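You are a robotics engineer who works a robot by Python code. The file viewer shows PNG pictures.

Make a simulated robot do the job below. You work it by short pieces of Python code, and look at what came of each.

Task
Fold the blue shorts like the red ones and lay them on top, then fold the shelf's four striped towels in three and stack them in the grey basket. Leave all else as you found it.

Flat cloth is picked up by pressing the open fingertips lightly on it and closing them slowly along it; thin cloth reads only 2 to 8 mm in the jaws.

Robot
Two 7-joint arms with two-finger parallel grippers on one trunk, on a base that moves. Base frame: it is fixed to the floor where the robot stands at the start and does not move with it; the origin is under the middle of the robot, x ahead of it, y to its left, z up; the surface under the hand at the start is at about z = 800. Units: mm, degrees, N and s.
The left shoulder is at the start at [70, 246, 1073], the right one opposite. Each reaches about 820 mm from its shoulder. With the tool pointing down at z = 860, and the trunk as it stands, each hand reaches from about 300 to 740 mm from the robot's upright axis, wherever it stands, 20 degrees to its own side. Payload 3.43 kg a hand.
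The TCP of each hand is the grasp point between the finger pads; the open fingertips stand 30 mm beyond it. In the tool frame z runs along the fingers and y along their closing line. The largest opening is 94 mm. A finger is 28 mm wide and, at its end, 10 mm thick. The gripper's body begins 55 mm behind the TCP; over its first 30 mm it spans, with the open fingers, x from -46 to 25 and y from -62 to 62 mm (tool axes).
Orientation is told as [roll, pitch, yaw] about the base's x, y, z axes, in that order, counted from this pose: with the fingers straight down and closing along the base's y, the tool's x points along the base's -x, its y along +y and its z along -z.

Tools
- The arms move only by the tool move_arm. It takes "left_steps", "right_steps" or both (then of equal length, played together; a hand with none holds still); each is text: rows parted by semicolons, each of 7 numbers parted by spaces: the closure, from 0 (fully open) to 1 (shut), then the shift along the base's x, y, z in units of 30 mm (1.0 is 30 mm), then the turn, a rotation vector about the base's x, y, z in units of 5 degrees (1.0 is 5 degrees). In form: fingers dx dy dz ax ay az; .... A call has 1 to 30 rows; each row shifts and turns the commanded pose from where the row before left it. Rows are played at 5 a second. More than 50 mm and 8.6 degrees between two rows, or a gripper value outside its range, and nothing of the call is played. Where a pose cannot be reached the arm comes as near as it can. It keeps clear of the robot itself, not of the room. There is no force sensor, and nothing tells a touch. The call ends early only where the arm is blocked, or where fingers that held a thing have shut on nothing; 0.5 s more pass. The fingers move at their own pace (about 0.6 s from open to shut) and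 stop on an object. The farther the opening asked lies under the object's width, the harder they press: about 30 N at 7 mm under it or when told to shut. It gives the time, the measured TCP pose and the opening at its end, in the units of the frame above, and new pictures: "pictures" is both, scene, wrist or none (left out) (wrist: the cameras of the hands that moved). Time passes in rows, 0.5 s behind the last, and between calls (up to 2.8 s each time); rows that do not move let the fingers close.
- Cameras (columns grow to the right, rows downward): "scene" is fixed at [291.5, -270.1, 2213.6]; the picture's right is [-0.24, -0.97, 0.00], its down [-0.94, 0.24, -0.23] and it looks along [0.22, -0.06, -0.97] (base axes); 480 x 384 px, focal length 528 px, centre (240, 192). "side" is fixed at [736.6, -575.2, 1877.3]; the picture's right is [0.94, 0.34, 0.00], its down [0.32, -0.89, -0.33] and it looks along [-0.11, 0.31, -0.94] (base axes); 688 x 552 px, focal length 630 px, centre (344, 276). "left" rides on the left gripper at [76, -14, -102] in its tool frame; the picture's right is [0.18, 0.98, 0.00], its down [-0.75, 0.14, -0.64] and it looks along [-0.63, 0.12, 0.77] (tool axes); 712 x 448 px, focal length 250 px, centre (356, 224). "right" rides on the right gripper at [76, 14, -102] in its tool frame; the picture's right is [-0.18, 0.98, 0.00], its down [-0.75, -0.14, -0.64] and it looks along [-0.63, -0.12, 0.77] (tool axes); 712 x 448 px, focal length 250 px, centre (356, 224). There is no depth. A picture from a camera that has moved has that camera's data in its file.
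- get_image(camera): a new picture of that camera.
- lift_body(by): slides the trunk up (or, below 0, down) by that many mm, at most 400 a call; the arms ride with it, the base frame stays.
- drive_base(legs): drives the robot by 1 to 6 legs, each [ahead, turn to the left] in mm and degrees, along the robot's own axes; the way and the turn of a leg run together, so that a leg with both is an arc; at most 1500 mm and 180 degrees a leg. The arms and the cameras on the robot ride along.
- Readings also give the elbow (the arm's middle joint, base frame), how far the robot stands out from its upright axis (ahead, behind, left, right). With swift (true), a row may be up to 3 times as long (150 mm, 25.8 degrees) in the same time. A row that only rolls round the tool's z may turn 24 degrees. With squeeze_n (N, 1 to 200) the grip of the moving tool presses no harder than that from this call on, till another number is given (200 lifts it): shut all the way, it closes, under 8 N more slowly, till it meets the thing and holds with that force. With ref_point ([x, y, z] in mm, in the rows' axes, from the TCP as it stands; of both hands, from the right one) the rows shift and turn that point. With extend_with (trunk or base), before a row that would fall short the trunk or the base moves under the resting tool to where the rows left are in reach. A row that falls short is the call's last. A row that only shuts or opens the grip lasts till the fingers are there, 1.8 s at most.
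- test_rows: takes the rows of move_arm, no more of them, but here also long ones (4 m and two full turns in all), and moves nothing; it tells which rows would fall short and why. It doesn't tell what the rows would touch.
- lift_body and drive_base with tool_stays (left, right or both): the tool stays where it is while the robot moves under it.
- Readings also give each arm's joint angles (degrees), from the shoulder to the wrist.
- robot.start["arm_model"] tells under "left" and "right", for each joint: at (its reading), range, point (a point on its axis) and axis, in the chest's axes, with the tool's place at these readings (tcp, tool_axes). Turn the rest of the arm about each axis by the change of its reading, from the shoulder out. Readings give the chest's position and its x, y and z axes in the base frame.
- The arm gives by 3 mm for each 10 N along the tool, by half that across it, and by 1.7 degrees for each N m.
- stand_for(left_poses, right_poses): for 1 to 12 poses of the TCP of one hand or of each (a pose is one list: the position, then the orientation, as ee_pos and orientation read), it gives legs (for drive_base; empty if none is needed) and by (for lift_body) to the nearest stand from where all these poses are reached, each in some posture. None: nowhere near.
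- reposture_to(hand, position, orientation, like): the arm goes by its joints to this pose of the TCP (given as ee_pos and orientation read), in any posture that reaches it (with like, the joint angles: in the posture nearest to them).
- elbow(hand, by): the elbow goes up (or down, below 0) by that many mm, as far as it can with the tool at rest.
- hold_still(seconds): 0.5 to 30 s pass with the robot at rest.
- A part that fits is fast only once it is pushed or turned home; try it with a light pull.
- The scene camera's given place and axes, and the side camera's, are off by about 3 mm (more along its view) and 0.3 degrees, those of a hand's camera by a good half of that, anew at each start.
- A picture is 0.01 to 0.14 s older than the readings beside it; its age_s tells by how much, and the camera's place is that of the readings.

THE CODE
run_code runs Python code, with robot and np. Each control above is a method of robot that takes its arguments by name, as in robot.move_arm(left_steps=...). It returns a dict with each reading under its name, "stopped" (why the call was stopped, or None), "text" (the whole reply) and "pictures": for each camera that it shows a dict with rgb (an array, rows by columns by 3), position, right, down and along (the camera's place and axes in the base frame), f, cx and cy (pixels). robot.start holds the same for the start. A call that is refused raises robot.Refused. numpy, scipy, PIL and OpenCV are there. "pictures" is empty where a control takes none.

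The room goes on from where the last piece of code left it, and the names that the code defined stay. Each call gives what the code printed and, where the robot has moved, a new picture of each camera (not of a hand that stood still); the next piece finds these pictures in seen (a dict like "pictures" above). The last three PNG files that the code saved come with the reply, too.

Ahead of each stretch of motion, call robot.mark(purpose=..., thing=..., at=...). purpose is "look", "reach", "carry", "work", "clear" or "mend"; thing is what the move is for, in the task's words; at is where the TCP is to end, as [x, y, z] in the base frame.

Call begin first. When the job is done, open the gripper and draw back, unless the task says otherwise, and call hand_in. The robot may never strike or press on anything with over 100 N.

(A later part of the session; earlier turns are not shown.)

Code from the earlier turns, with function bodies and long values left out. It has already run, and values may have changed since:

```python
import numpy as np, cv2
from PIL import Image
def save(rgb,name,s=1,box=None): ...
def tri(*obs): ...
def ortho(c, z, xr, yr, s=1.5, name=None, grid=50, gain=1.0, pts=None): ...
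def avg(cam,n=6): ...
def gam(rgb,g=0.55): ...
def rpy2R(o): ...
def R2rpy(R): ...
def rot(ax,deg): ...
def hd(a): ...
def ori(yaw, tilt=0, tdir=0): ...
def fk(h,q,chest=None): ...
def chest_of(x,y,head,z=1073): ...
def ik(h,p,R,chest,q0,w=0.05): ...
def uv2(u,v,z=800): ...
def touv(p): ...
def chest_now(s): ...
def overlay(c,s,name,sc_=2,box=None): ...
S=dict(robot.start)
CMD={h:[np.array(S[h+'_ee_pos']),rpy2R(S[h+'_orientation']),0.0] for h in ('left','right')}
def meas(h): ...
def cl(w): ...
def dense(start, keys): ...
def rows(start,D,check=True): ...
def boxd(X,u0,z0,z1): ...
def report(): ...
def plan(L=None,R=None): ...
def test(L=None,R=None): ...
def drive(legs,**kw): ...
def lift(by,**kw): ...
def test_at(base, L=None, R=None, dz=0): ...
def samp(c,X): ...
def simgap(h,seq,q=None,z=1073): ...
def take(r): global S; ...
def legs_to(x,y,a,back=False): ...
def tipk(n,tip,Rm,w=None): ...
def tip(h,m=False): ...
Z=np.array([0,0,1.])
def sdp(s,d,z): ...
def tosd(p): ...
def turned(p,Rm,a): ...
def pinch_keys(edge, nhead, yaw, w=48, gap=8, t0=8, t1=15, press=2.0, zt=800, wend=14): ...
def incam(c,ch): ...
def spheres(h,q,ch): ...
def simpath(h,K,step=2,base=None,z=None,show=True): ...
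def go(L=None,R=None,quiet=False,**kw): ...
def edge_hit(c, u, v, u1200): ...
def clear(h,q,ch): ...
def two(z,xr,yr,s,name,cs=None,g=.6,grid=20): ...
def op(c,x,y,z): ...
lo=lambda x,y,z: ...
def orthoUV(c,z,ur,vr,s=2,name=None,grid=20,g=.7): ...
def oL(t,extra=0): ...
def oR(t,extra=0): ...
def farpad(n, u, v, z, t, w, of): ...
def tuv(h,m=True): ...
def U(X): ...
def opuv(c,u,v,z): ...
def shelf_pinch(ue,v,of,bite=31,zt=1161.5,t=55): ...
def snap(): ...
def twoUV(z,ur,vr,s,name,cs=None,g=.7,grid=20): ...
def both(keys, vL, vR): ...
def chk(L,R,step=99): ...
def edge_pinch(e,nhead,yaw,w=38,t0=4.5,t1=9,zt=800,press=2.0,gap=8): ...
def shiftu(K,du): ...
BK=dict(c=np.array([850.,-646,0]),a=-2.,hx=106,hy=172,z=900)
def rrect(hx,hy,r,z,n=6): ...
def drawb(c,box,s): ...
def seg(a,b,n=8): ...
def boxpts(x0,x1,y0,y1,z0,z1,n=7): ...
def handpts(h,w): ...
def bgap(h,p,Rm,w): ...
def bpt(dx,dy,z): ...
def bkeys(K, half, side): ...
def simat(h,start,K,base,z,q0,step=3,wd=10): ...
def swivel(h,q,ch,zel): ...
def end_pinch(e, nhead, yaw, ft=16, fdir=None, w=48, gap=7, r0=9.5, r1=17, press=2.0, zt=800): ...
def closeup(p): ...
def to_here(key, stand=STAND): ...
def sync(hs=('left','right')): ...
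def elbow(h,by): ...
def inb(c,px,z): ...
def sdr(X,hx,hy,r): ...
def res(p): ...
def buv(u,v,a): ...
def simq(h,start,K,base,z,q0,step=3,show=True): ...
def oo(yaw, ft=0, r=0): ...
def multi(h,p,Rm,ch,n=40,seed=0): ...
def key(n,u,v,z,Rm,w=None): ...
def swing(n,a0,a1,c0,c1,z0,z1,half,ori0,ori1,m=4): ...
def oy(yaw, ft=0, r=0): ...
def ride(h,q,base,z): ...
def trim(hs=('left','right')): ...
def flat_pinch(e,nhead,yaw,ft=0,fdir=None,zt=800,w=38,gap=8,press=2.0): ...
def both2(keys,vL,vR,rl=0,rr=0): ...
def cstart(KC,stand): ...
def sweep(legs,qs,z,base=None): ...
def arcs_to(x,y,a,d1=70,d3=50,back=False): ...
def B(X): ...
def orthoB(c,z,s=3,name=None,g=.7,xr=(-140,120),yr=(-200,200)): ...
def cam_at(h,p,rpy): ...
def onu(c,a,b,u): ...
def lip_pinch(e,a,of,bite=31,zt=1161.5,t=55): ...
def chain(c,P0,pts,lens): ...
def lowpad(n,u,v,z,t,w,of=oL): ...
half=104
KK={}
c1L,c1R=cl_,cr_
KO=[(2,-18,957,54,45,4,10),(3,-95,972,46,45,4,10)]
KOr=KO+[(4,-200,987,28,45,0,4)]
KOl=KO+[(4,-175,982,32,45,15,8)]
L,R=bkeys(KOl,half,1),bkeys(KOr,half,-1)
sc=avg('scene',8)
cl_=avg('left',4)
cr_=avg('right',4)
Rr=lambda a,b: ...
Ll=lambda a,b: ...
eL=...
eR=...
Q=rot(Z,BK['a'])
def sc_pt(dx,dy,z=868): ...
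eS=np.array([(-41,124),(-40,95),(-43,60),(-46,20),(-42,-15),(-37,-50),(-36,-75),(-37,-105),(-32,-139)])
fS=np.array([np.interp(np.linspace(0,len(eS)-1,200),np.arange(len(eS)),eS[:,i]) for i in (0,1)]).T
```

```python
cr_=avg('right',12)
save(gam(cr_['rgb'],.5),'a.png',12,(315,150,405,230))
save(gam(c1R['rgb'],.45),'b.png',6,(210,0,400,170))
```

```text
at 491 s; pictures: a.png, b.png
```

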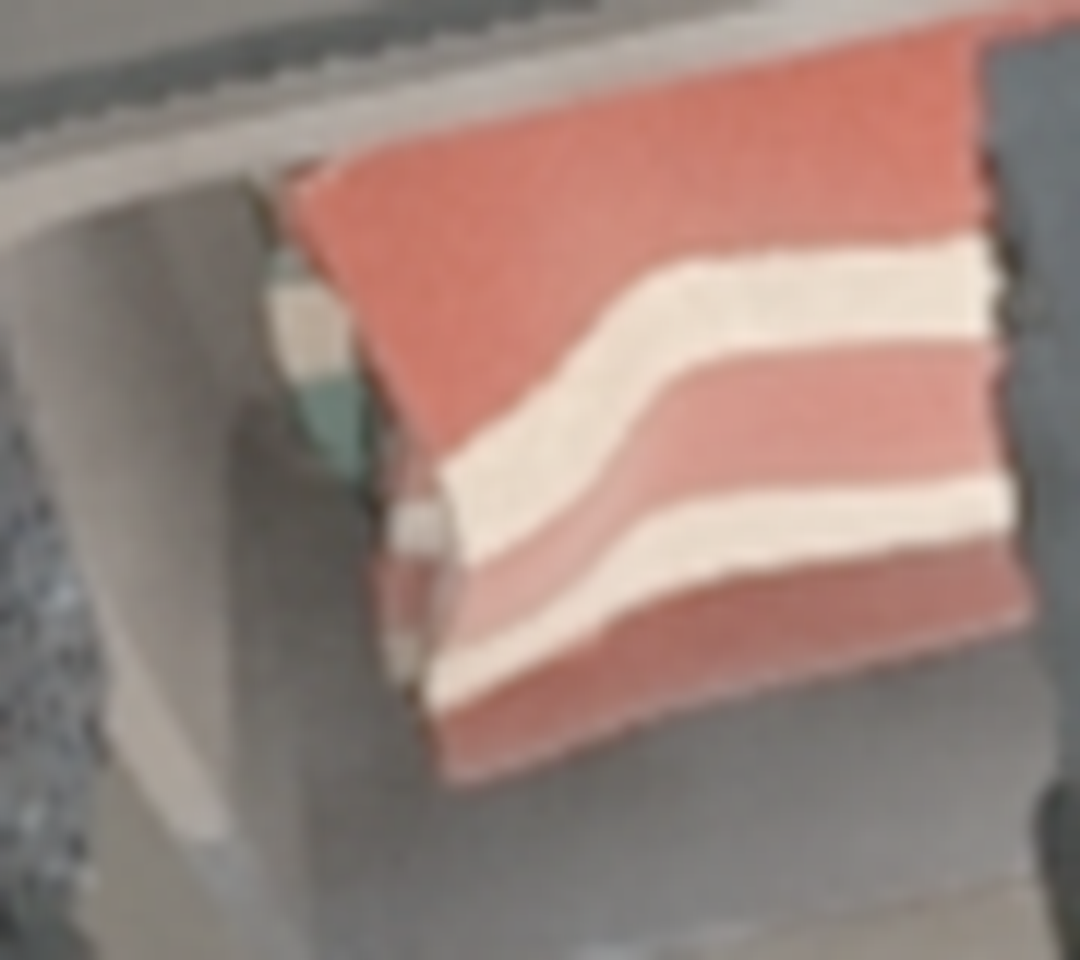

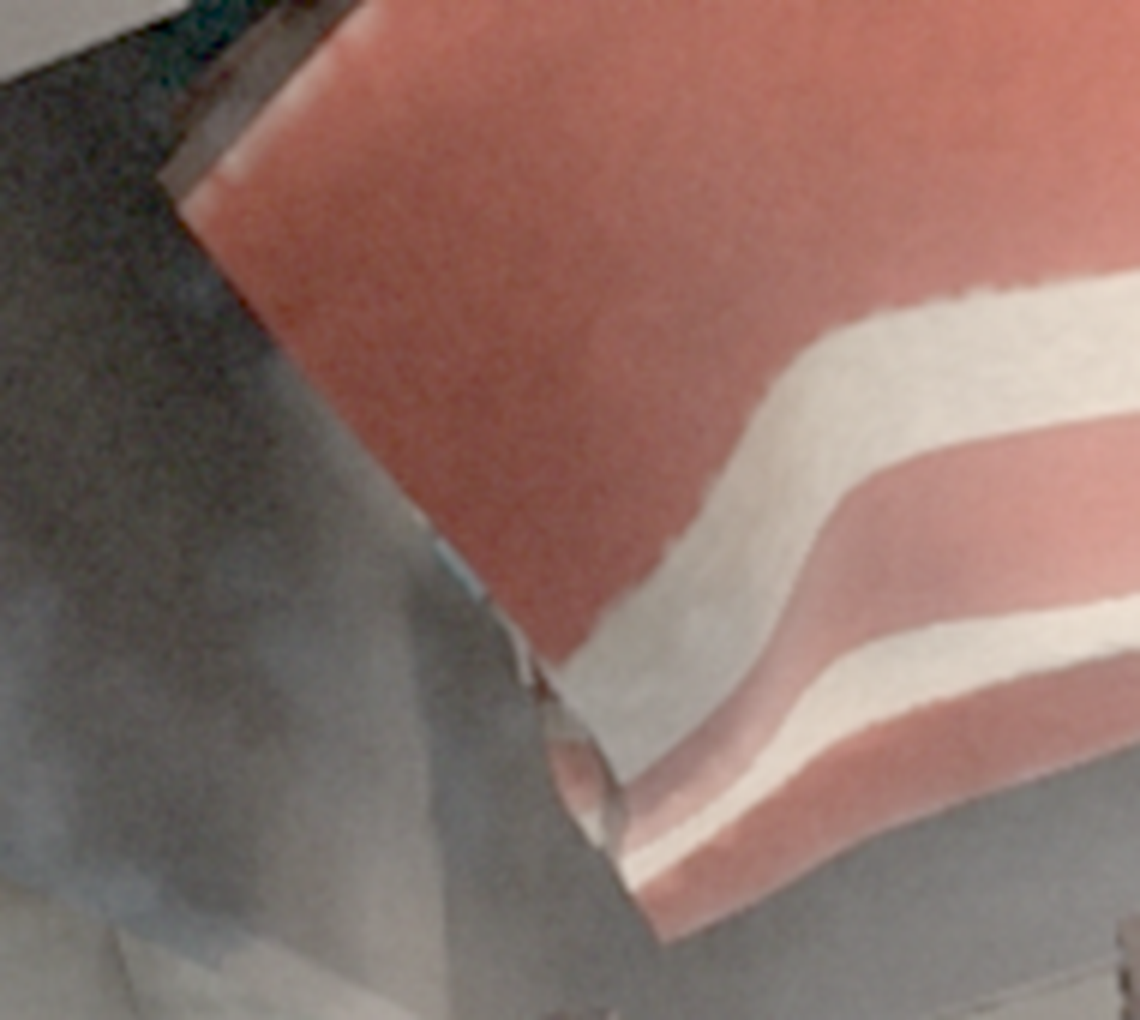

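```python
A=lambda a,b:(c1L,a/2,b/2);C=lambda a,b:(c1R,210+a/6,b/6);D=lambda a,b:(cr_,315+a/12,150+b/12)
for nm,o in dict(s1n_L=[A(888,155),Ll(1110,567),Rr(1246,374)],s1f_L=[A(852,197),Ll(1095,598),Rr(1205,421)],s2n_L=[A(800,267),Ll(1072,662),Rr(1168,492)],s2f_L=[A(779,299),Ll(1060,698),Rr(1148,535)],far_L=[A(763,316),Rr(1105,578)],
  near_R=[C(182,208),D(290,195),Ll(138,188)],s1n_R=[C(558,675),D(442,468),Ll(228,345)],s1f_R=[C(625,790),D(465,572),Ll(270,400)],s2f_R=[C(635,892),D(438,715),Ll(337,474)],far_R=[C(665,943),D(450,785),Ll(362,512)]).items():
    X,e=tri(*o);print(nm,B(X),e)
```

```text
s1n_L [-52. 130. 886.] [2.3, 0.8, 3.1]
s1f_L [-29. 130. 884.] [2.7, 1.5, 3.9]
s2n_L [  2. 129. 892.] [1.5, 1.1, 2.6]
s2f_L [ 21. 129. 897.] [1.6, 1.2, 2.6]
far_L [ 59. 130. 894.] [2.3, 2.3]
near_R [ -84. -129.  887.] [1.6, 2.6, 4.0]
s1n_R [ -50. -122.  901.] [1.3, 2.3, 3.6]
s1f_R [ -28. -123.  902.] [1.3, 2.5, 3.7]
s2f_R [  24. -135.  893.] [0.5, 2.8, 3.3]
far_R [  47. -137.  893.] [0.5, 2.5, 2.7]
at 491 s; pictures: none, as the robot has not moved
```

```python
KP=[(4,-90,974,45,24,8,8),(3,-14,958,53,16,10,6),(2,-10,922,45,16,12,4),(4,-9,873,31,16,19,2),(1,-9,873,31,16,19,2)]
KQ=[(3,-9,915,43,16,19,3),(2,-16,955,53,24,14,6)]
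for h,sd_ in (('left',1),('right',-1)):
    simat(h,CMD[h],bkeys(KP+KQ,half,sd_),S['robot x, y, heading'],S['chest position'][2],S[h+'_joint angles'],step=2,wd=16)
t=test(bkeys(KP+KQ,half,1),bkeys(KP+KQ,half,-1))
```

```text
  2 [ 710. -528.  979.] err 0 reach 435 elbow [ 611. -250. 1017.] shelf 77 basket 80 [60, 3, 114, 103, -99, -148, 149]
  4 [ 761. -532.  974.] err 0 reach 455 elbow [ 623. -240. 1032.] shelf 59 basket 63 [64, 6, 110, 98, -113, -132, 138]
  6 [ 817. -531.  965.] err 0 reach 482 elbow [ 632. -234. 1047.] shelf 46 basket 66 [68, 8, 106, 91, -123, -119, 129]
  8 [ 839. -530.  941.] err 0 reach 501 elbow [ 632. -235. 1049.] shelf 39 basket 48 [68, 8, 104, 85, -125, -112, 124]
  10 [ 841. -527.  907.] err 0 reach 516 elbow [ 630. -237. 1044.] shelf 33 basket 33 [67, 7, 105, 80, -120, -109, 119]
  12 [ 842. -523.  880.] err 0 reach 532 elbow [ 627. -240. 1040.] shelf 32 basket 24 [66, 6, 107, 75, -115, -107, 114]
  14 [ 842. -522.  873.] err 0 reach 536 elbow [ 626. -242. 1039.] shelf 33 basket 22 [66, 6, 107, 73, -113, -107, 112]
  16 [ 842. -522.  898.] err 0 reach 520 elbow [ 629. -235. 1042.] shelf 31 basket 26 [67, 7, 106, 79, -118, -109, 117]
  18 [ 838. -524.  938.] err 0 reach 497 elbow [ 633. -230. 1046.] shelf 40 basket 41 [68, 9, 104, 86, -125, -113, 124]
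left [245.4, -325.0, -17.5] 1149.8 least shelf, basket, -err [31. 22. -0.]
  2 [ 694. -751.  982.] err 0 reach 378 elbow [ 176. -888. 1171.] shelf 99 basket 92 [107, 76, 73, 117, -81, -63, 47]
  4 [ 758. -756.  974.] err 0 reach 414 elbow [ 211. -888. 1167.] shelf 71 basket 63 [102, 69, 73, 109, -92, -46, 45]
  6 [ 815. -758.  964.] err 0 reach 453 elbow [ 256. -881. 1163.] shelf 55 basket 65 [97, 60, 74, 99, -101, -37, 47]
  8 [ 837. -760.  941.] err 0 reach 477 elbow [ 282. -874. 1157.] shelf 57 basket 48 [95, 55, 73, 92, -101, -36, 46]
  10 [ 839. -762.  907.] err 0 reach 501 elbow [ 307. -865. 1154.] shelf 47 basket 33 [94, 50, 72, 85, -91, -42, 39]
  12 [ 839. -767.  880.] err 0 reach 525 elbow [ 330. -853. 1150.] shelf 40 basket 24 [92, 45, 73, 77, -81, -49, 34]
  14 [ 839. -768.  873.] err 0 reach 532 elbow [ 337. -849. 1148.] shelf 40 basket 22 [92, 43, 73, 75, -79, -52, 32]
  16 [ 840. -768.  898.] err 0 reach 510 elbow [ 314. -861. 1152.] shelf 43 basket 26 [93, 48, 73, 82, -87, -45, 36]
  18 [ 836. -765.  938.] err 0 reach 479 elbow [ 280. -875. 1154.] shelf 59 basket 41 [93, 55, 75, 92, -101, -36, 44]
right [245.4, -325.0, -17.5] 1149.8 least shelf, basket, -err [40. 22. -0.]
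test 19 rows: every row is in reach
at 491 s; pictures: scene, side
```

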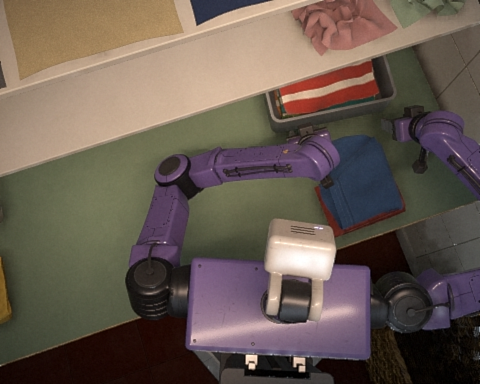

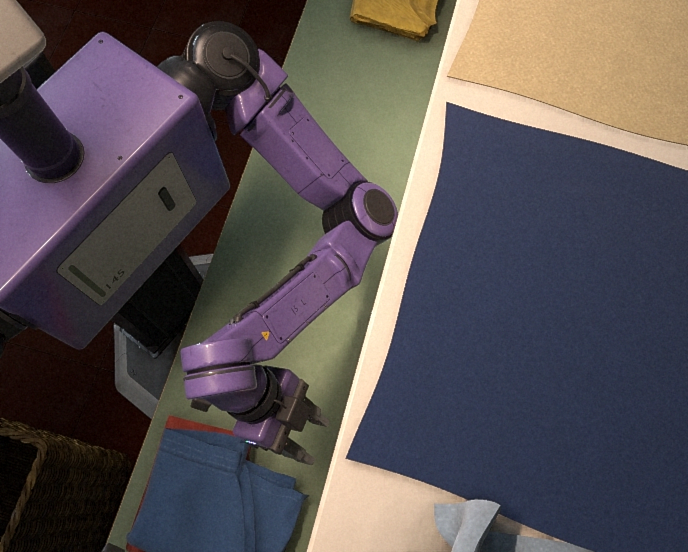

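```python
KP=[(4,-90,974,45,10,8,8),(3,-14,958,53,0,9,6),(2,-10,922,45,0,11,4),(4,-9,873,31,0,18,2),(1,-9,873,31,0,18,2)]
KQ=[(3,-9,915,43,0,18,3),(2,-16,955,53,0,14,6)]
robot.mark(purpose='work',thing='red striped towel',at=list(bkeys(KP,half,-1)[-1][1]))
go(bkeys(KP+KQ,half,1),bkeys(KP+KQ,half,-1))
c2L=avg('left',3);c2R=avg('right',3)
save(gam(c2L['rgb'],.7),'a.png',2,(0,0,712,260));save(gam(c2R['rgb'],.7),'b.png',2,(0,0,712,260))
```

```text
t 495.7 base [245.5, -325.0, -17.5] chest z 1151.7 stopped None
  left [811.1, -524.8, 972.9] [-10.0, -52.6, 7.5] open 0.0 err [ 0.2 -0.3 -0.1] 0.1 elbow [651.0, -177.0, 1051.0] q [68, 9, 103, 89, -127, -114, 128] shelf gap [43, 351]
  right [808.8, -764.8, 973.2] [9.8, -52.4, -8.3] open 0.0 err [ 0.4 -0.5  0.2] 0.2 elbow [339.0, -855.0, 1161.0] q [96, 58, 72, 96, -107, -32, 49] shelf gap [62, 354]
  wall 8
at 496 s; pictures: scene, right, left, side, a.png, b.png
```

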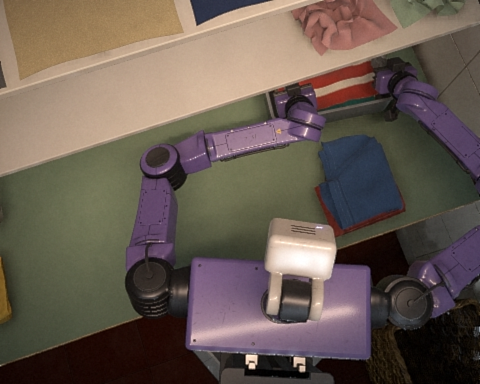

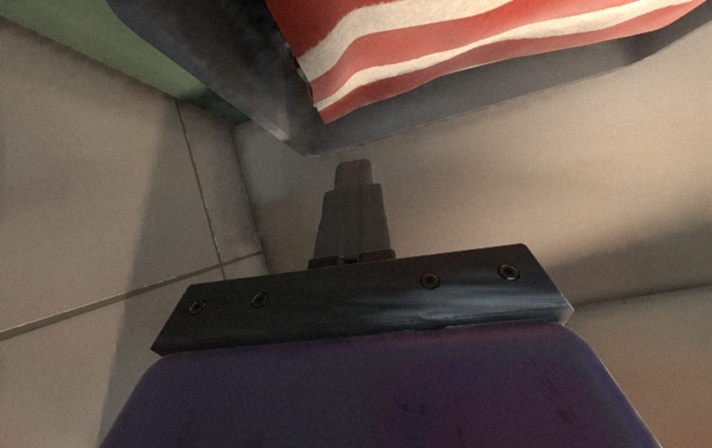

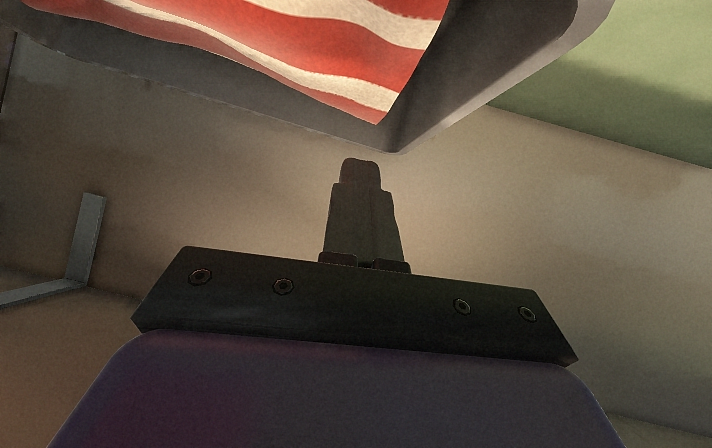

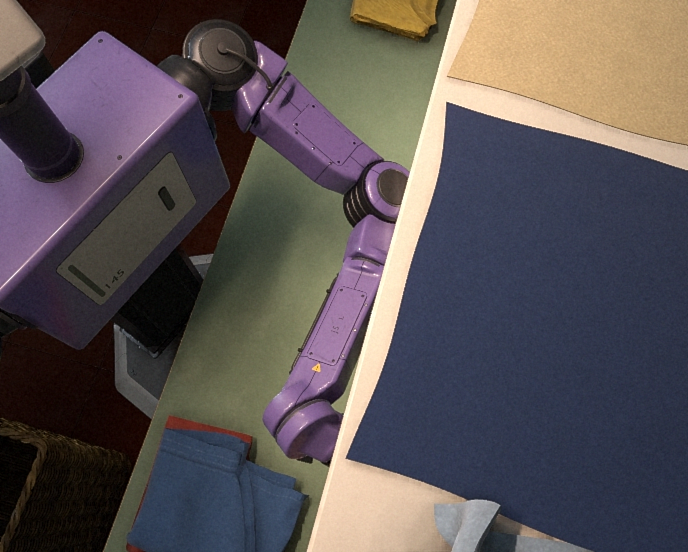

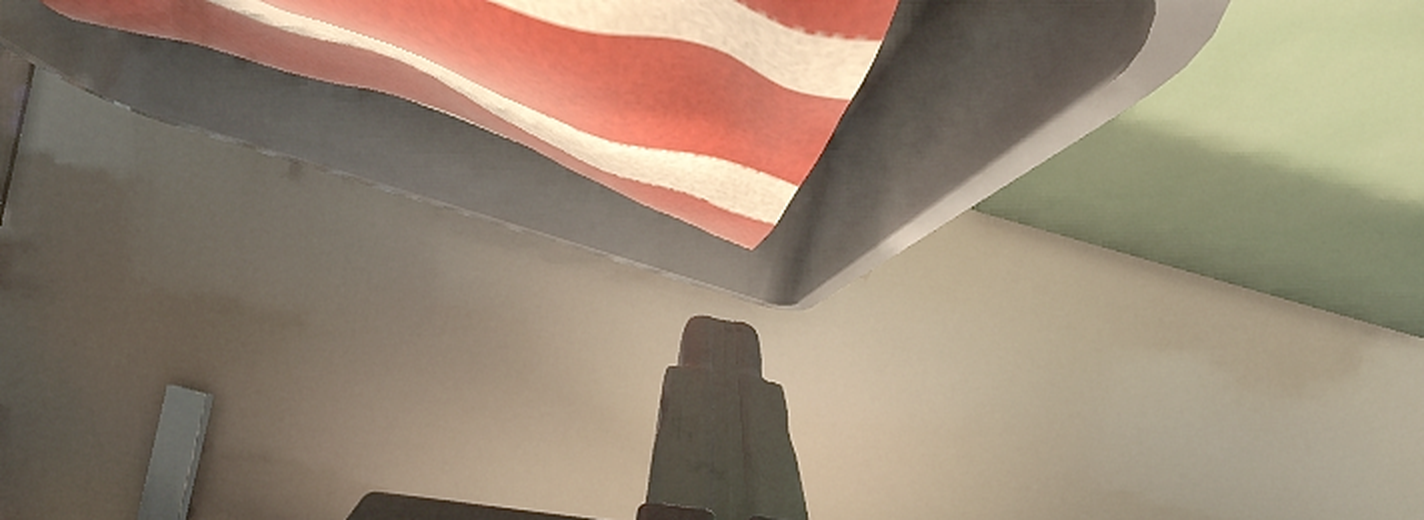

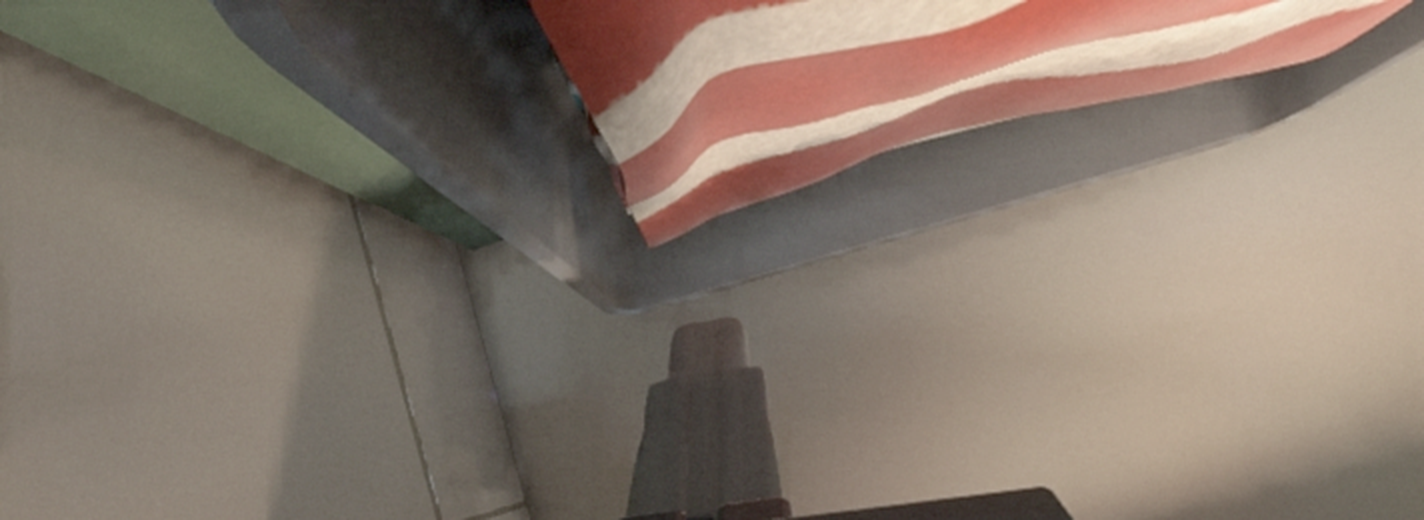

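```python
KO=[(3,-95,974,46,40,8,10)]
L,R=bkeys(KO+[(4,-180,982,32,94,20,8)],half,1),bkeys(KO+[(4,-205,987,28,94,0,4)],half,-1)
for h,K in (('left',L),('right',R)): simat(h,CMD[h],K,S['robot x, y, heading'],S['chest position'][2],S[h+'_joint angles'],step=0)
robot.mark(purpose='clear',thing='red striped towel',at=list(R[-1][1]))
go(L,R)
sc=avg('scene',8);orthoB(sc,872,3,'a.png')
cl_=avg('left',6);cr_=avg('right',6)
save(gam(cr_['rgb'],.6),'b.png',4,(240,40,620,240));save(gam(cl_['rgb'],.6),'c.png',4,(90,20,470,220))
```

```text
left [245.5, -325.0, -17.5] 1151.7 least shelf, basket, -err [47. 61. -0.]
right [245.5, -325.0, -17.5] 1151.7 least shelf, basket, -err [62. 61. -0.]
t 497.7 base [245.4, -325.0, -17.5] chest z 1149.9 stopped None
  left [654.8, -515.6, 1007.6] [-9.3, -31.7, 4.2] open 93.9 err [-0.2 -0.4  0.4] 0.2 elbow [650.0, -190.0, 1055.0] q [69, 6, 109, 108, -81, -148, 161] shelf gap [42, 305]
  right [628.8, -749.2, 1013.7] [4.6, -28.0, -2.9] open 93.6 err [-0.6 -0.9  0.3] 0.2 elbow [223.0, -871.0, 1169.0] q [113, 81, 72, 124, -73, -76, 50] shelf gap [130, 311]
  wall 2
at 498 s; pictures: scene, right, left, side, a.png, b.png, c.png
```

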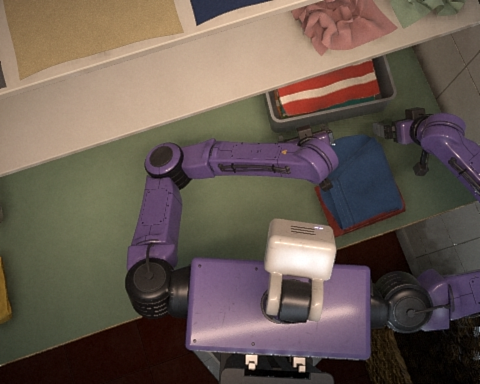

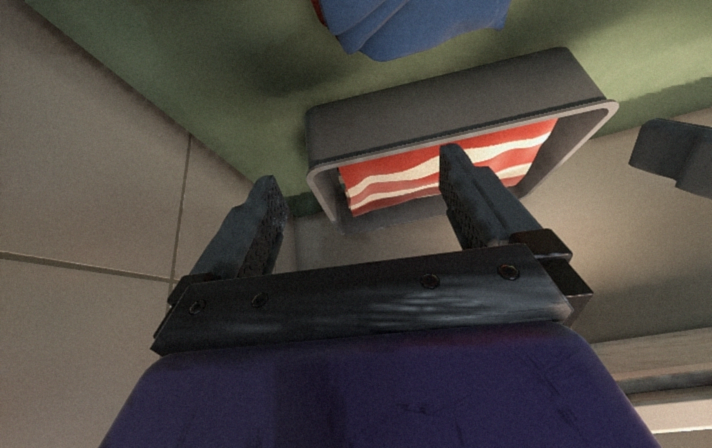

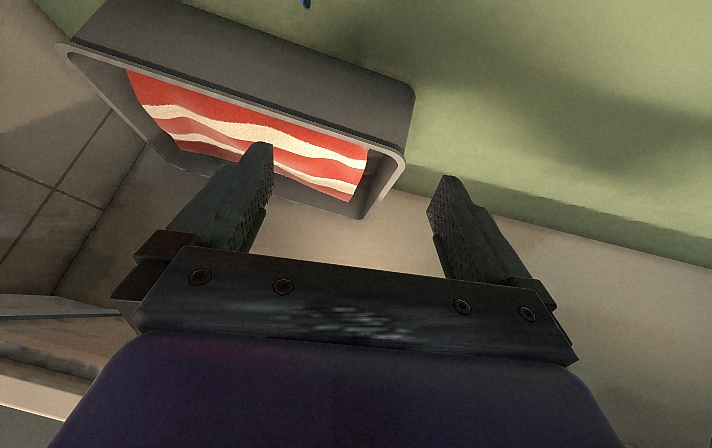

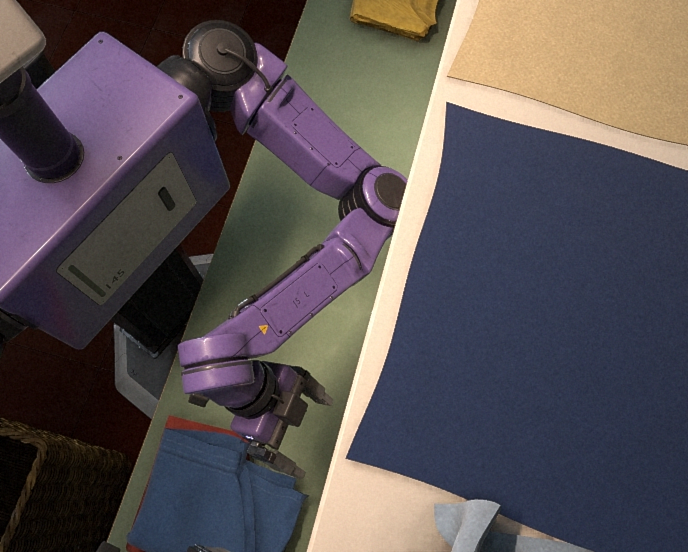

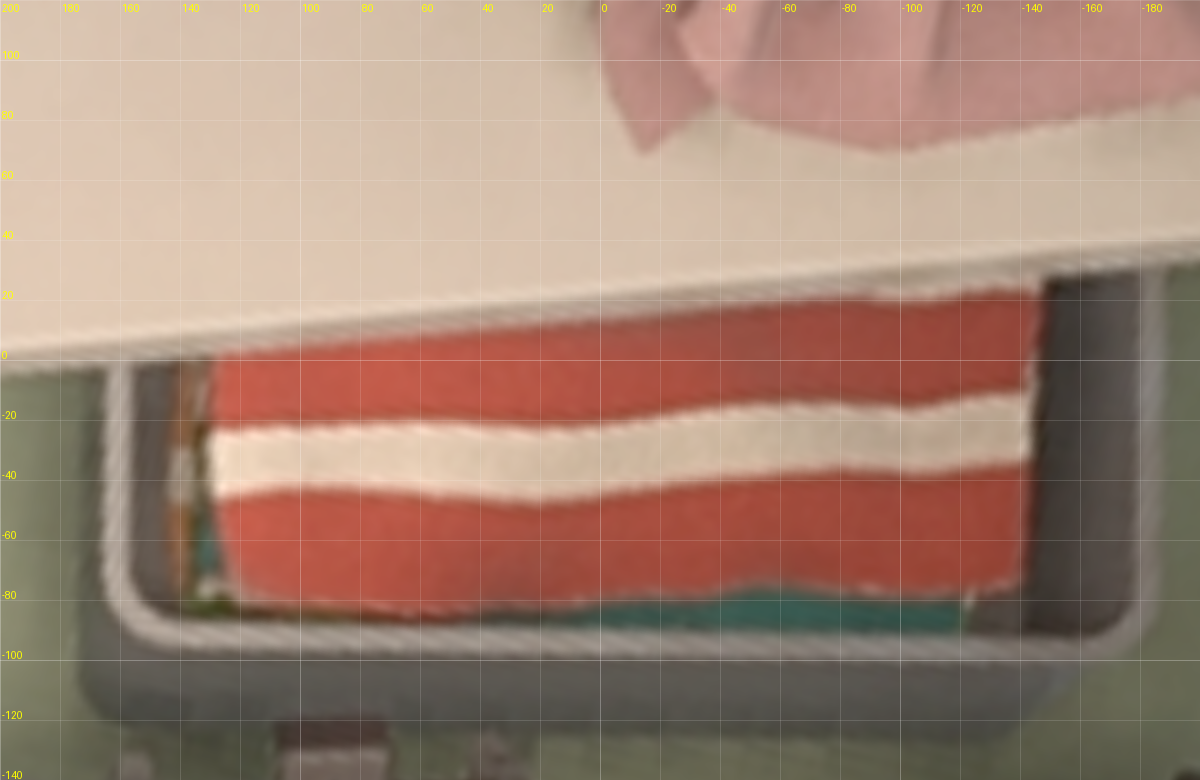

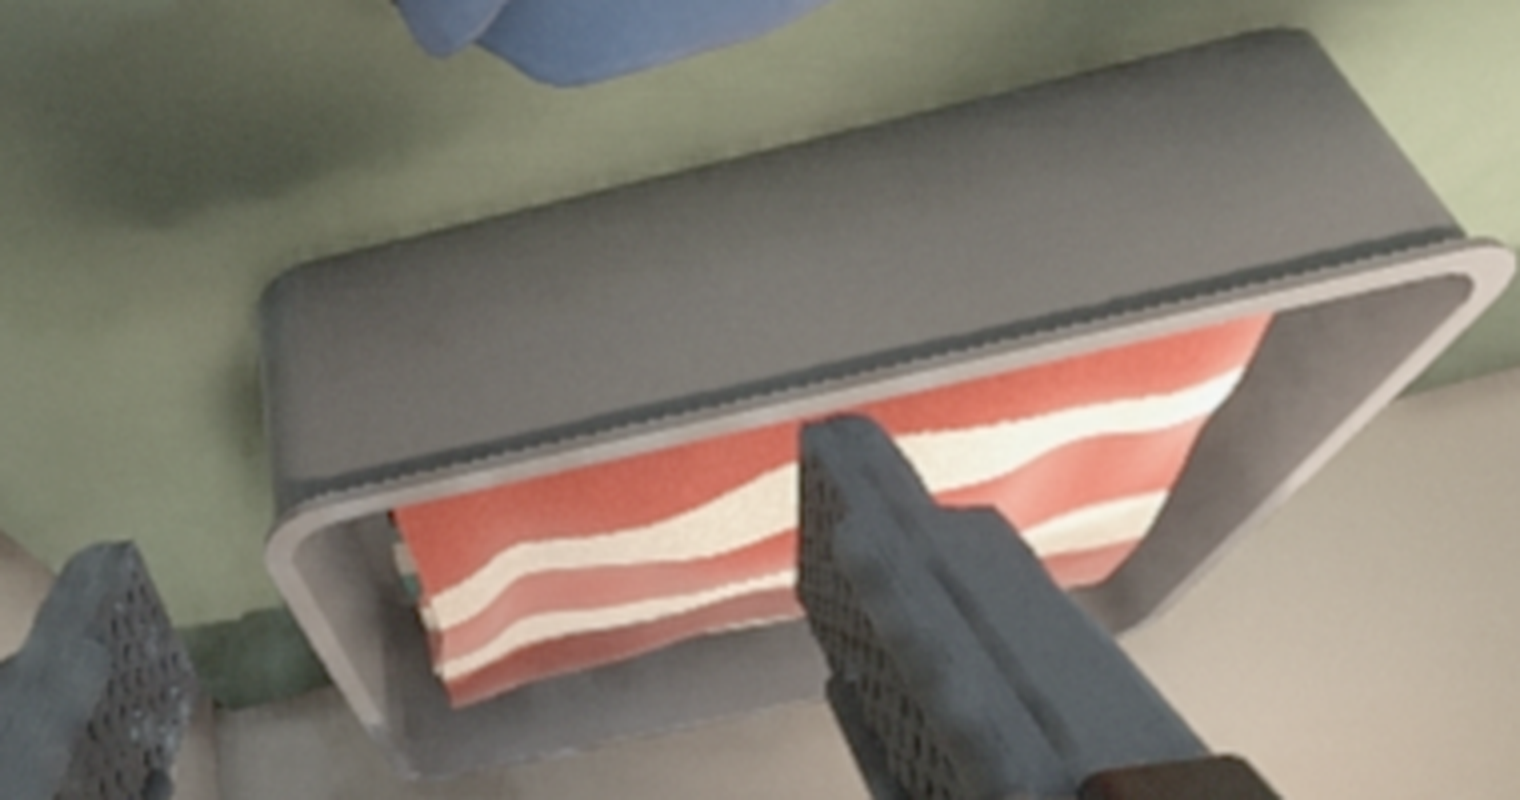

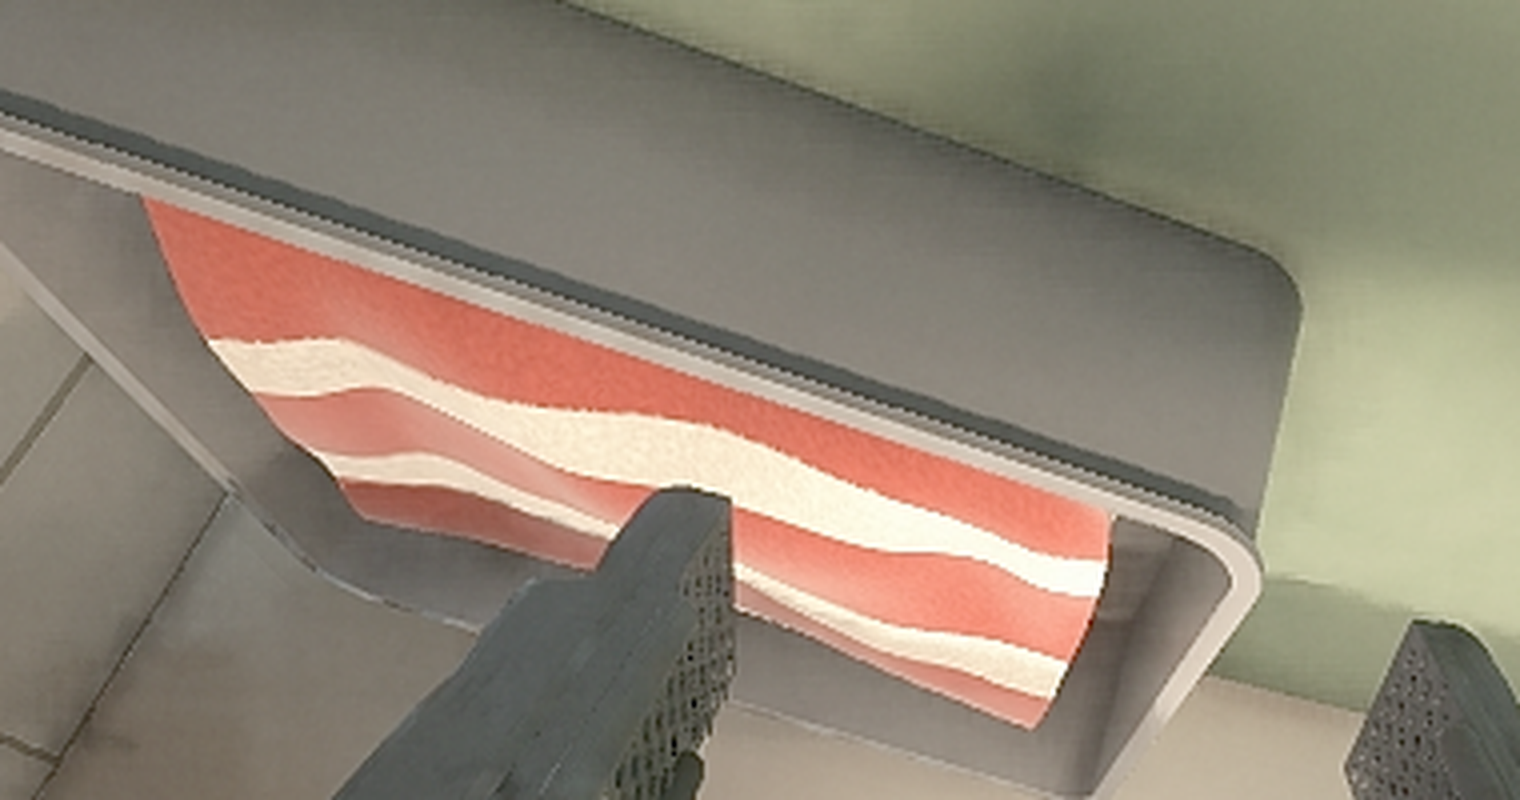

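```python
Rr=lambda a,b:(cr_,240+a/4,40+b/4);Ll=lambda a,b:(cl_,90+a/4,20+b/4)
for nm,o in dict(s1n_R=[Rr(431,600),Ll(208,341)],s1f_R=[Rr(443,632),Ll(253,393)],far_R=[Rr(455,708),Ll(360,517)],s1n_L=[Rr(1243,368),Ll(1106,562)],s1f_L=[Rr(1212,410),Ll(1100,596)],s2f_L=[Rr(1148,533),Ll(1053,697)]).items():
    X,e=tri(*o);print(nm,B(X),e)
qs={h:S[h+'_joint angles'] for h in CMD};sweep([[-200,0]],qs,1150)
robot.mark(purpose='clear',thing='grey basket',at=list(CMD['right'][0]-200*hd(-17.5)))
drive([[-200,0]])
sc=avg('scene',6);sd=avg('side',6)
P0=robot.start['pictures']
Image.fromarray(np.hstack([gam(P0['scene']['rgb'],.7),gam(sc['rgb'],.7)])).resize((1728,691),Image.LANCZOS).save('a.png')
Image.fromarray(np.hstack([gam(P0['side']['rgb'],.8),gam(sd['rgb'],.8)])).save('b.png')
```

```text
s1n_R [ -50. -129.  897.] [2.7, 2.7]
s1f_R [ -29. -129.  898.] [3.1, 3.1]
far_R [  47. -137.  893.] [3.1, 3.1]
s1n_L [-53. 133. 883.] [2.0, 2.0]
s1f_L [-31. 135. 882.] [2.1, 2.1]
s2f_L [ 18. 130. 897.] [1.8, 1.8]
drive ends [  33. -268.] -22.1 least gaps [ 52 314 148 322]
t 499.1 base [53.3, -270.5, -17.5] chest z 1150.0 stopped None
  left [459.7, -459.2, 1009.5] [-9.4, -31.9, 4.1] open 93.9 err [0. 0. 0.] 0.0 elbow [460.0, -135.0, 1055.0] q [69, 6, 109, 108, -81, -148, 161] shelf gap [198, 417]
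  right [433.4, -692.5, 1015.7] [4.5, -28.2, -3.1] open 93.6 err [0. 0. 0.] 0.0 elbow [31.0, -814.0, 1169.0] q [113, 81, 72, 123, -73, -76, 50] shelf gap [316, 441]
  wall 1
at 499 s; pictures: scene, right, left, side, a.png, b.png
```

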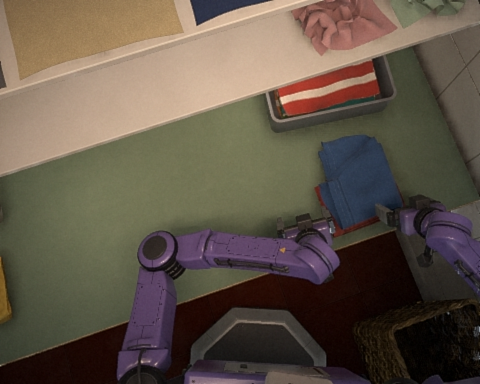

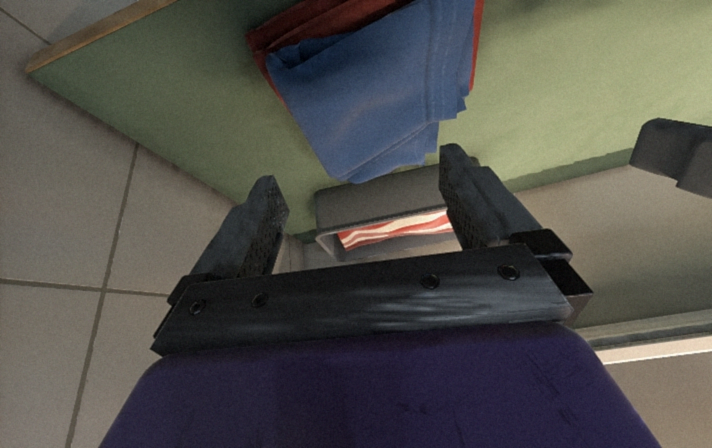

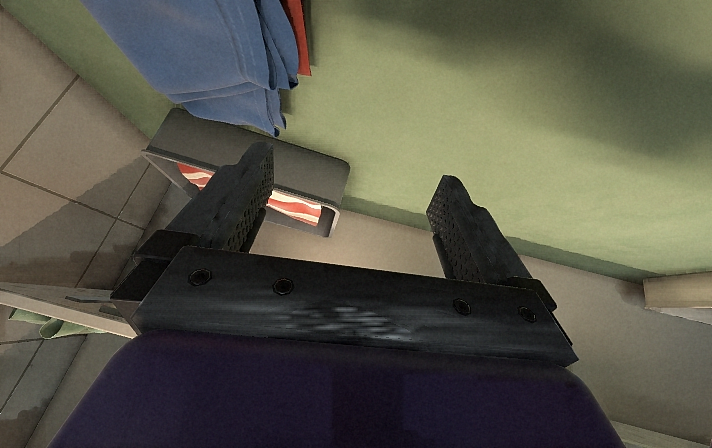

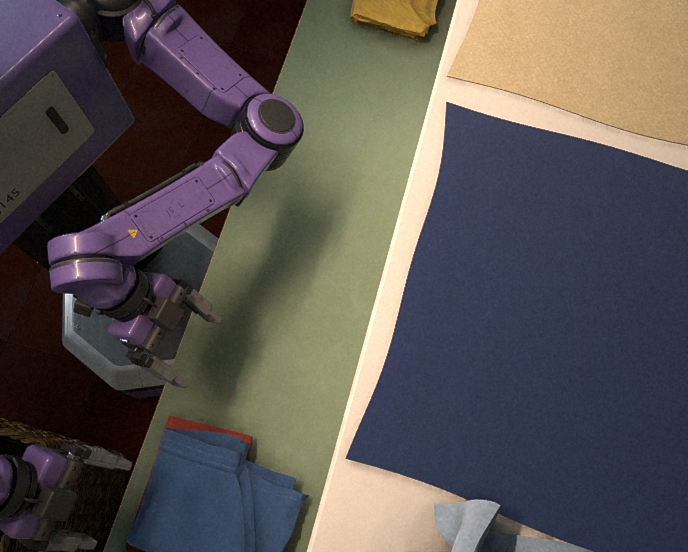

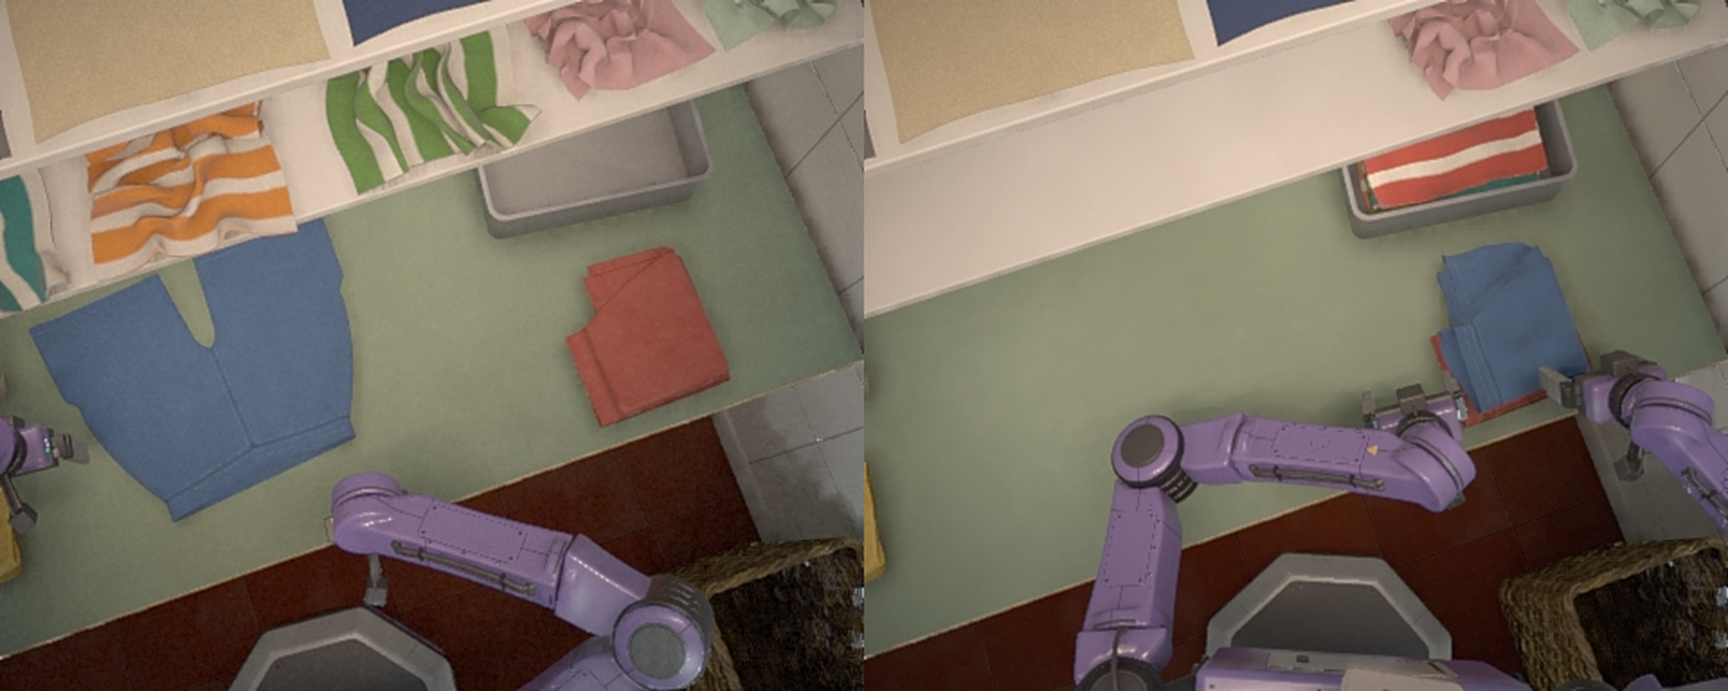

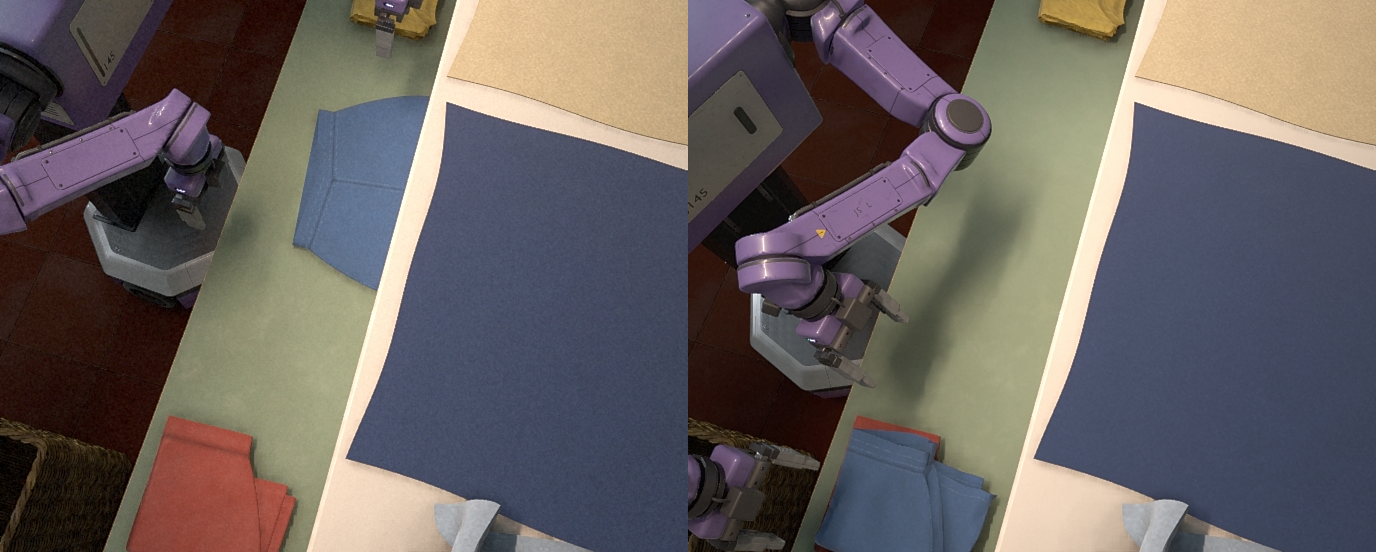

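Request:
hand_in()

```text
Handed in.
```

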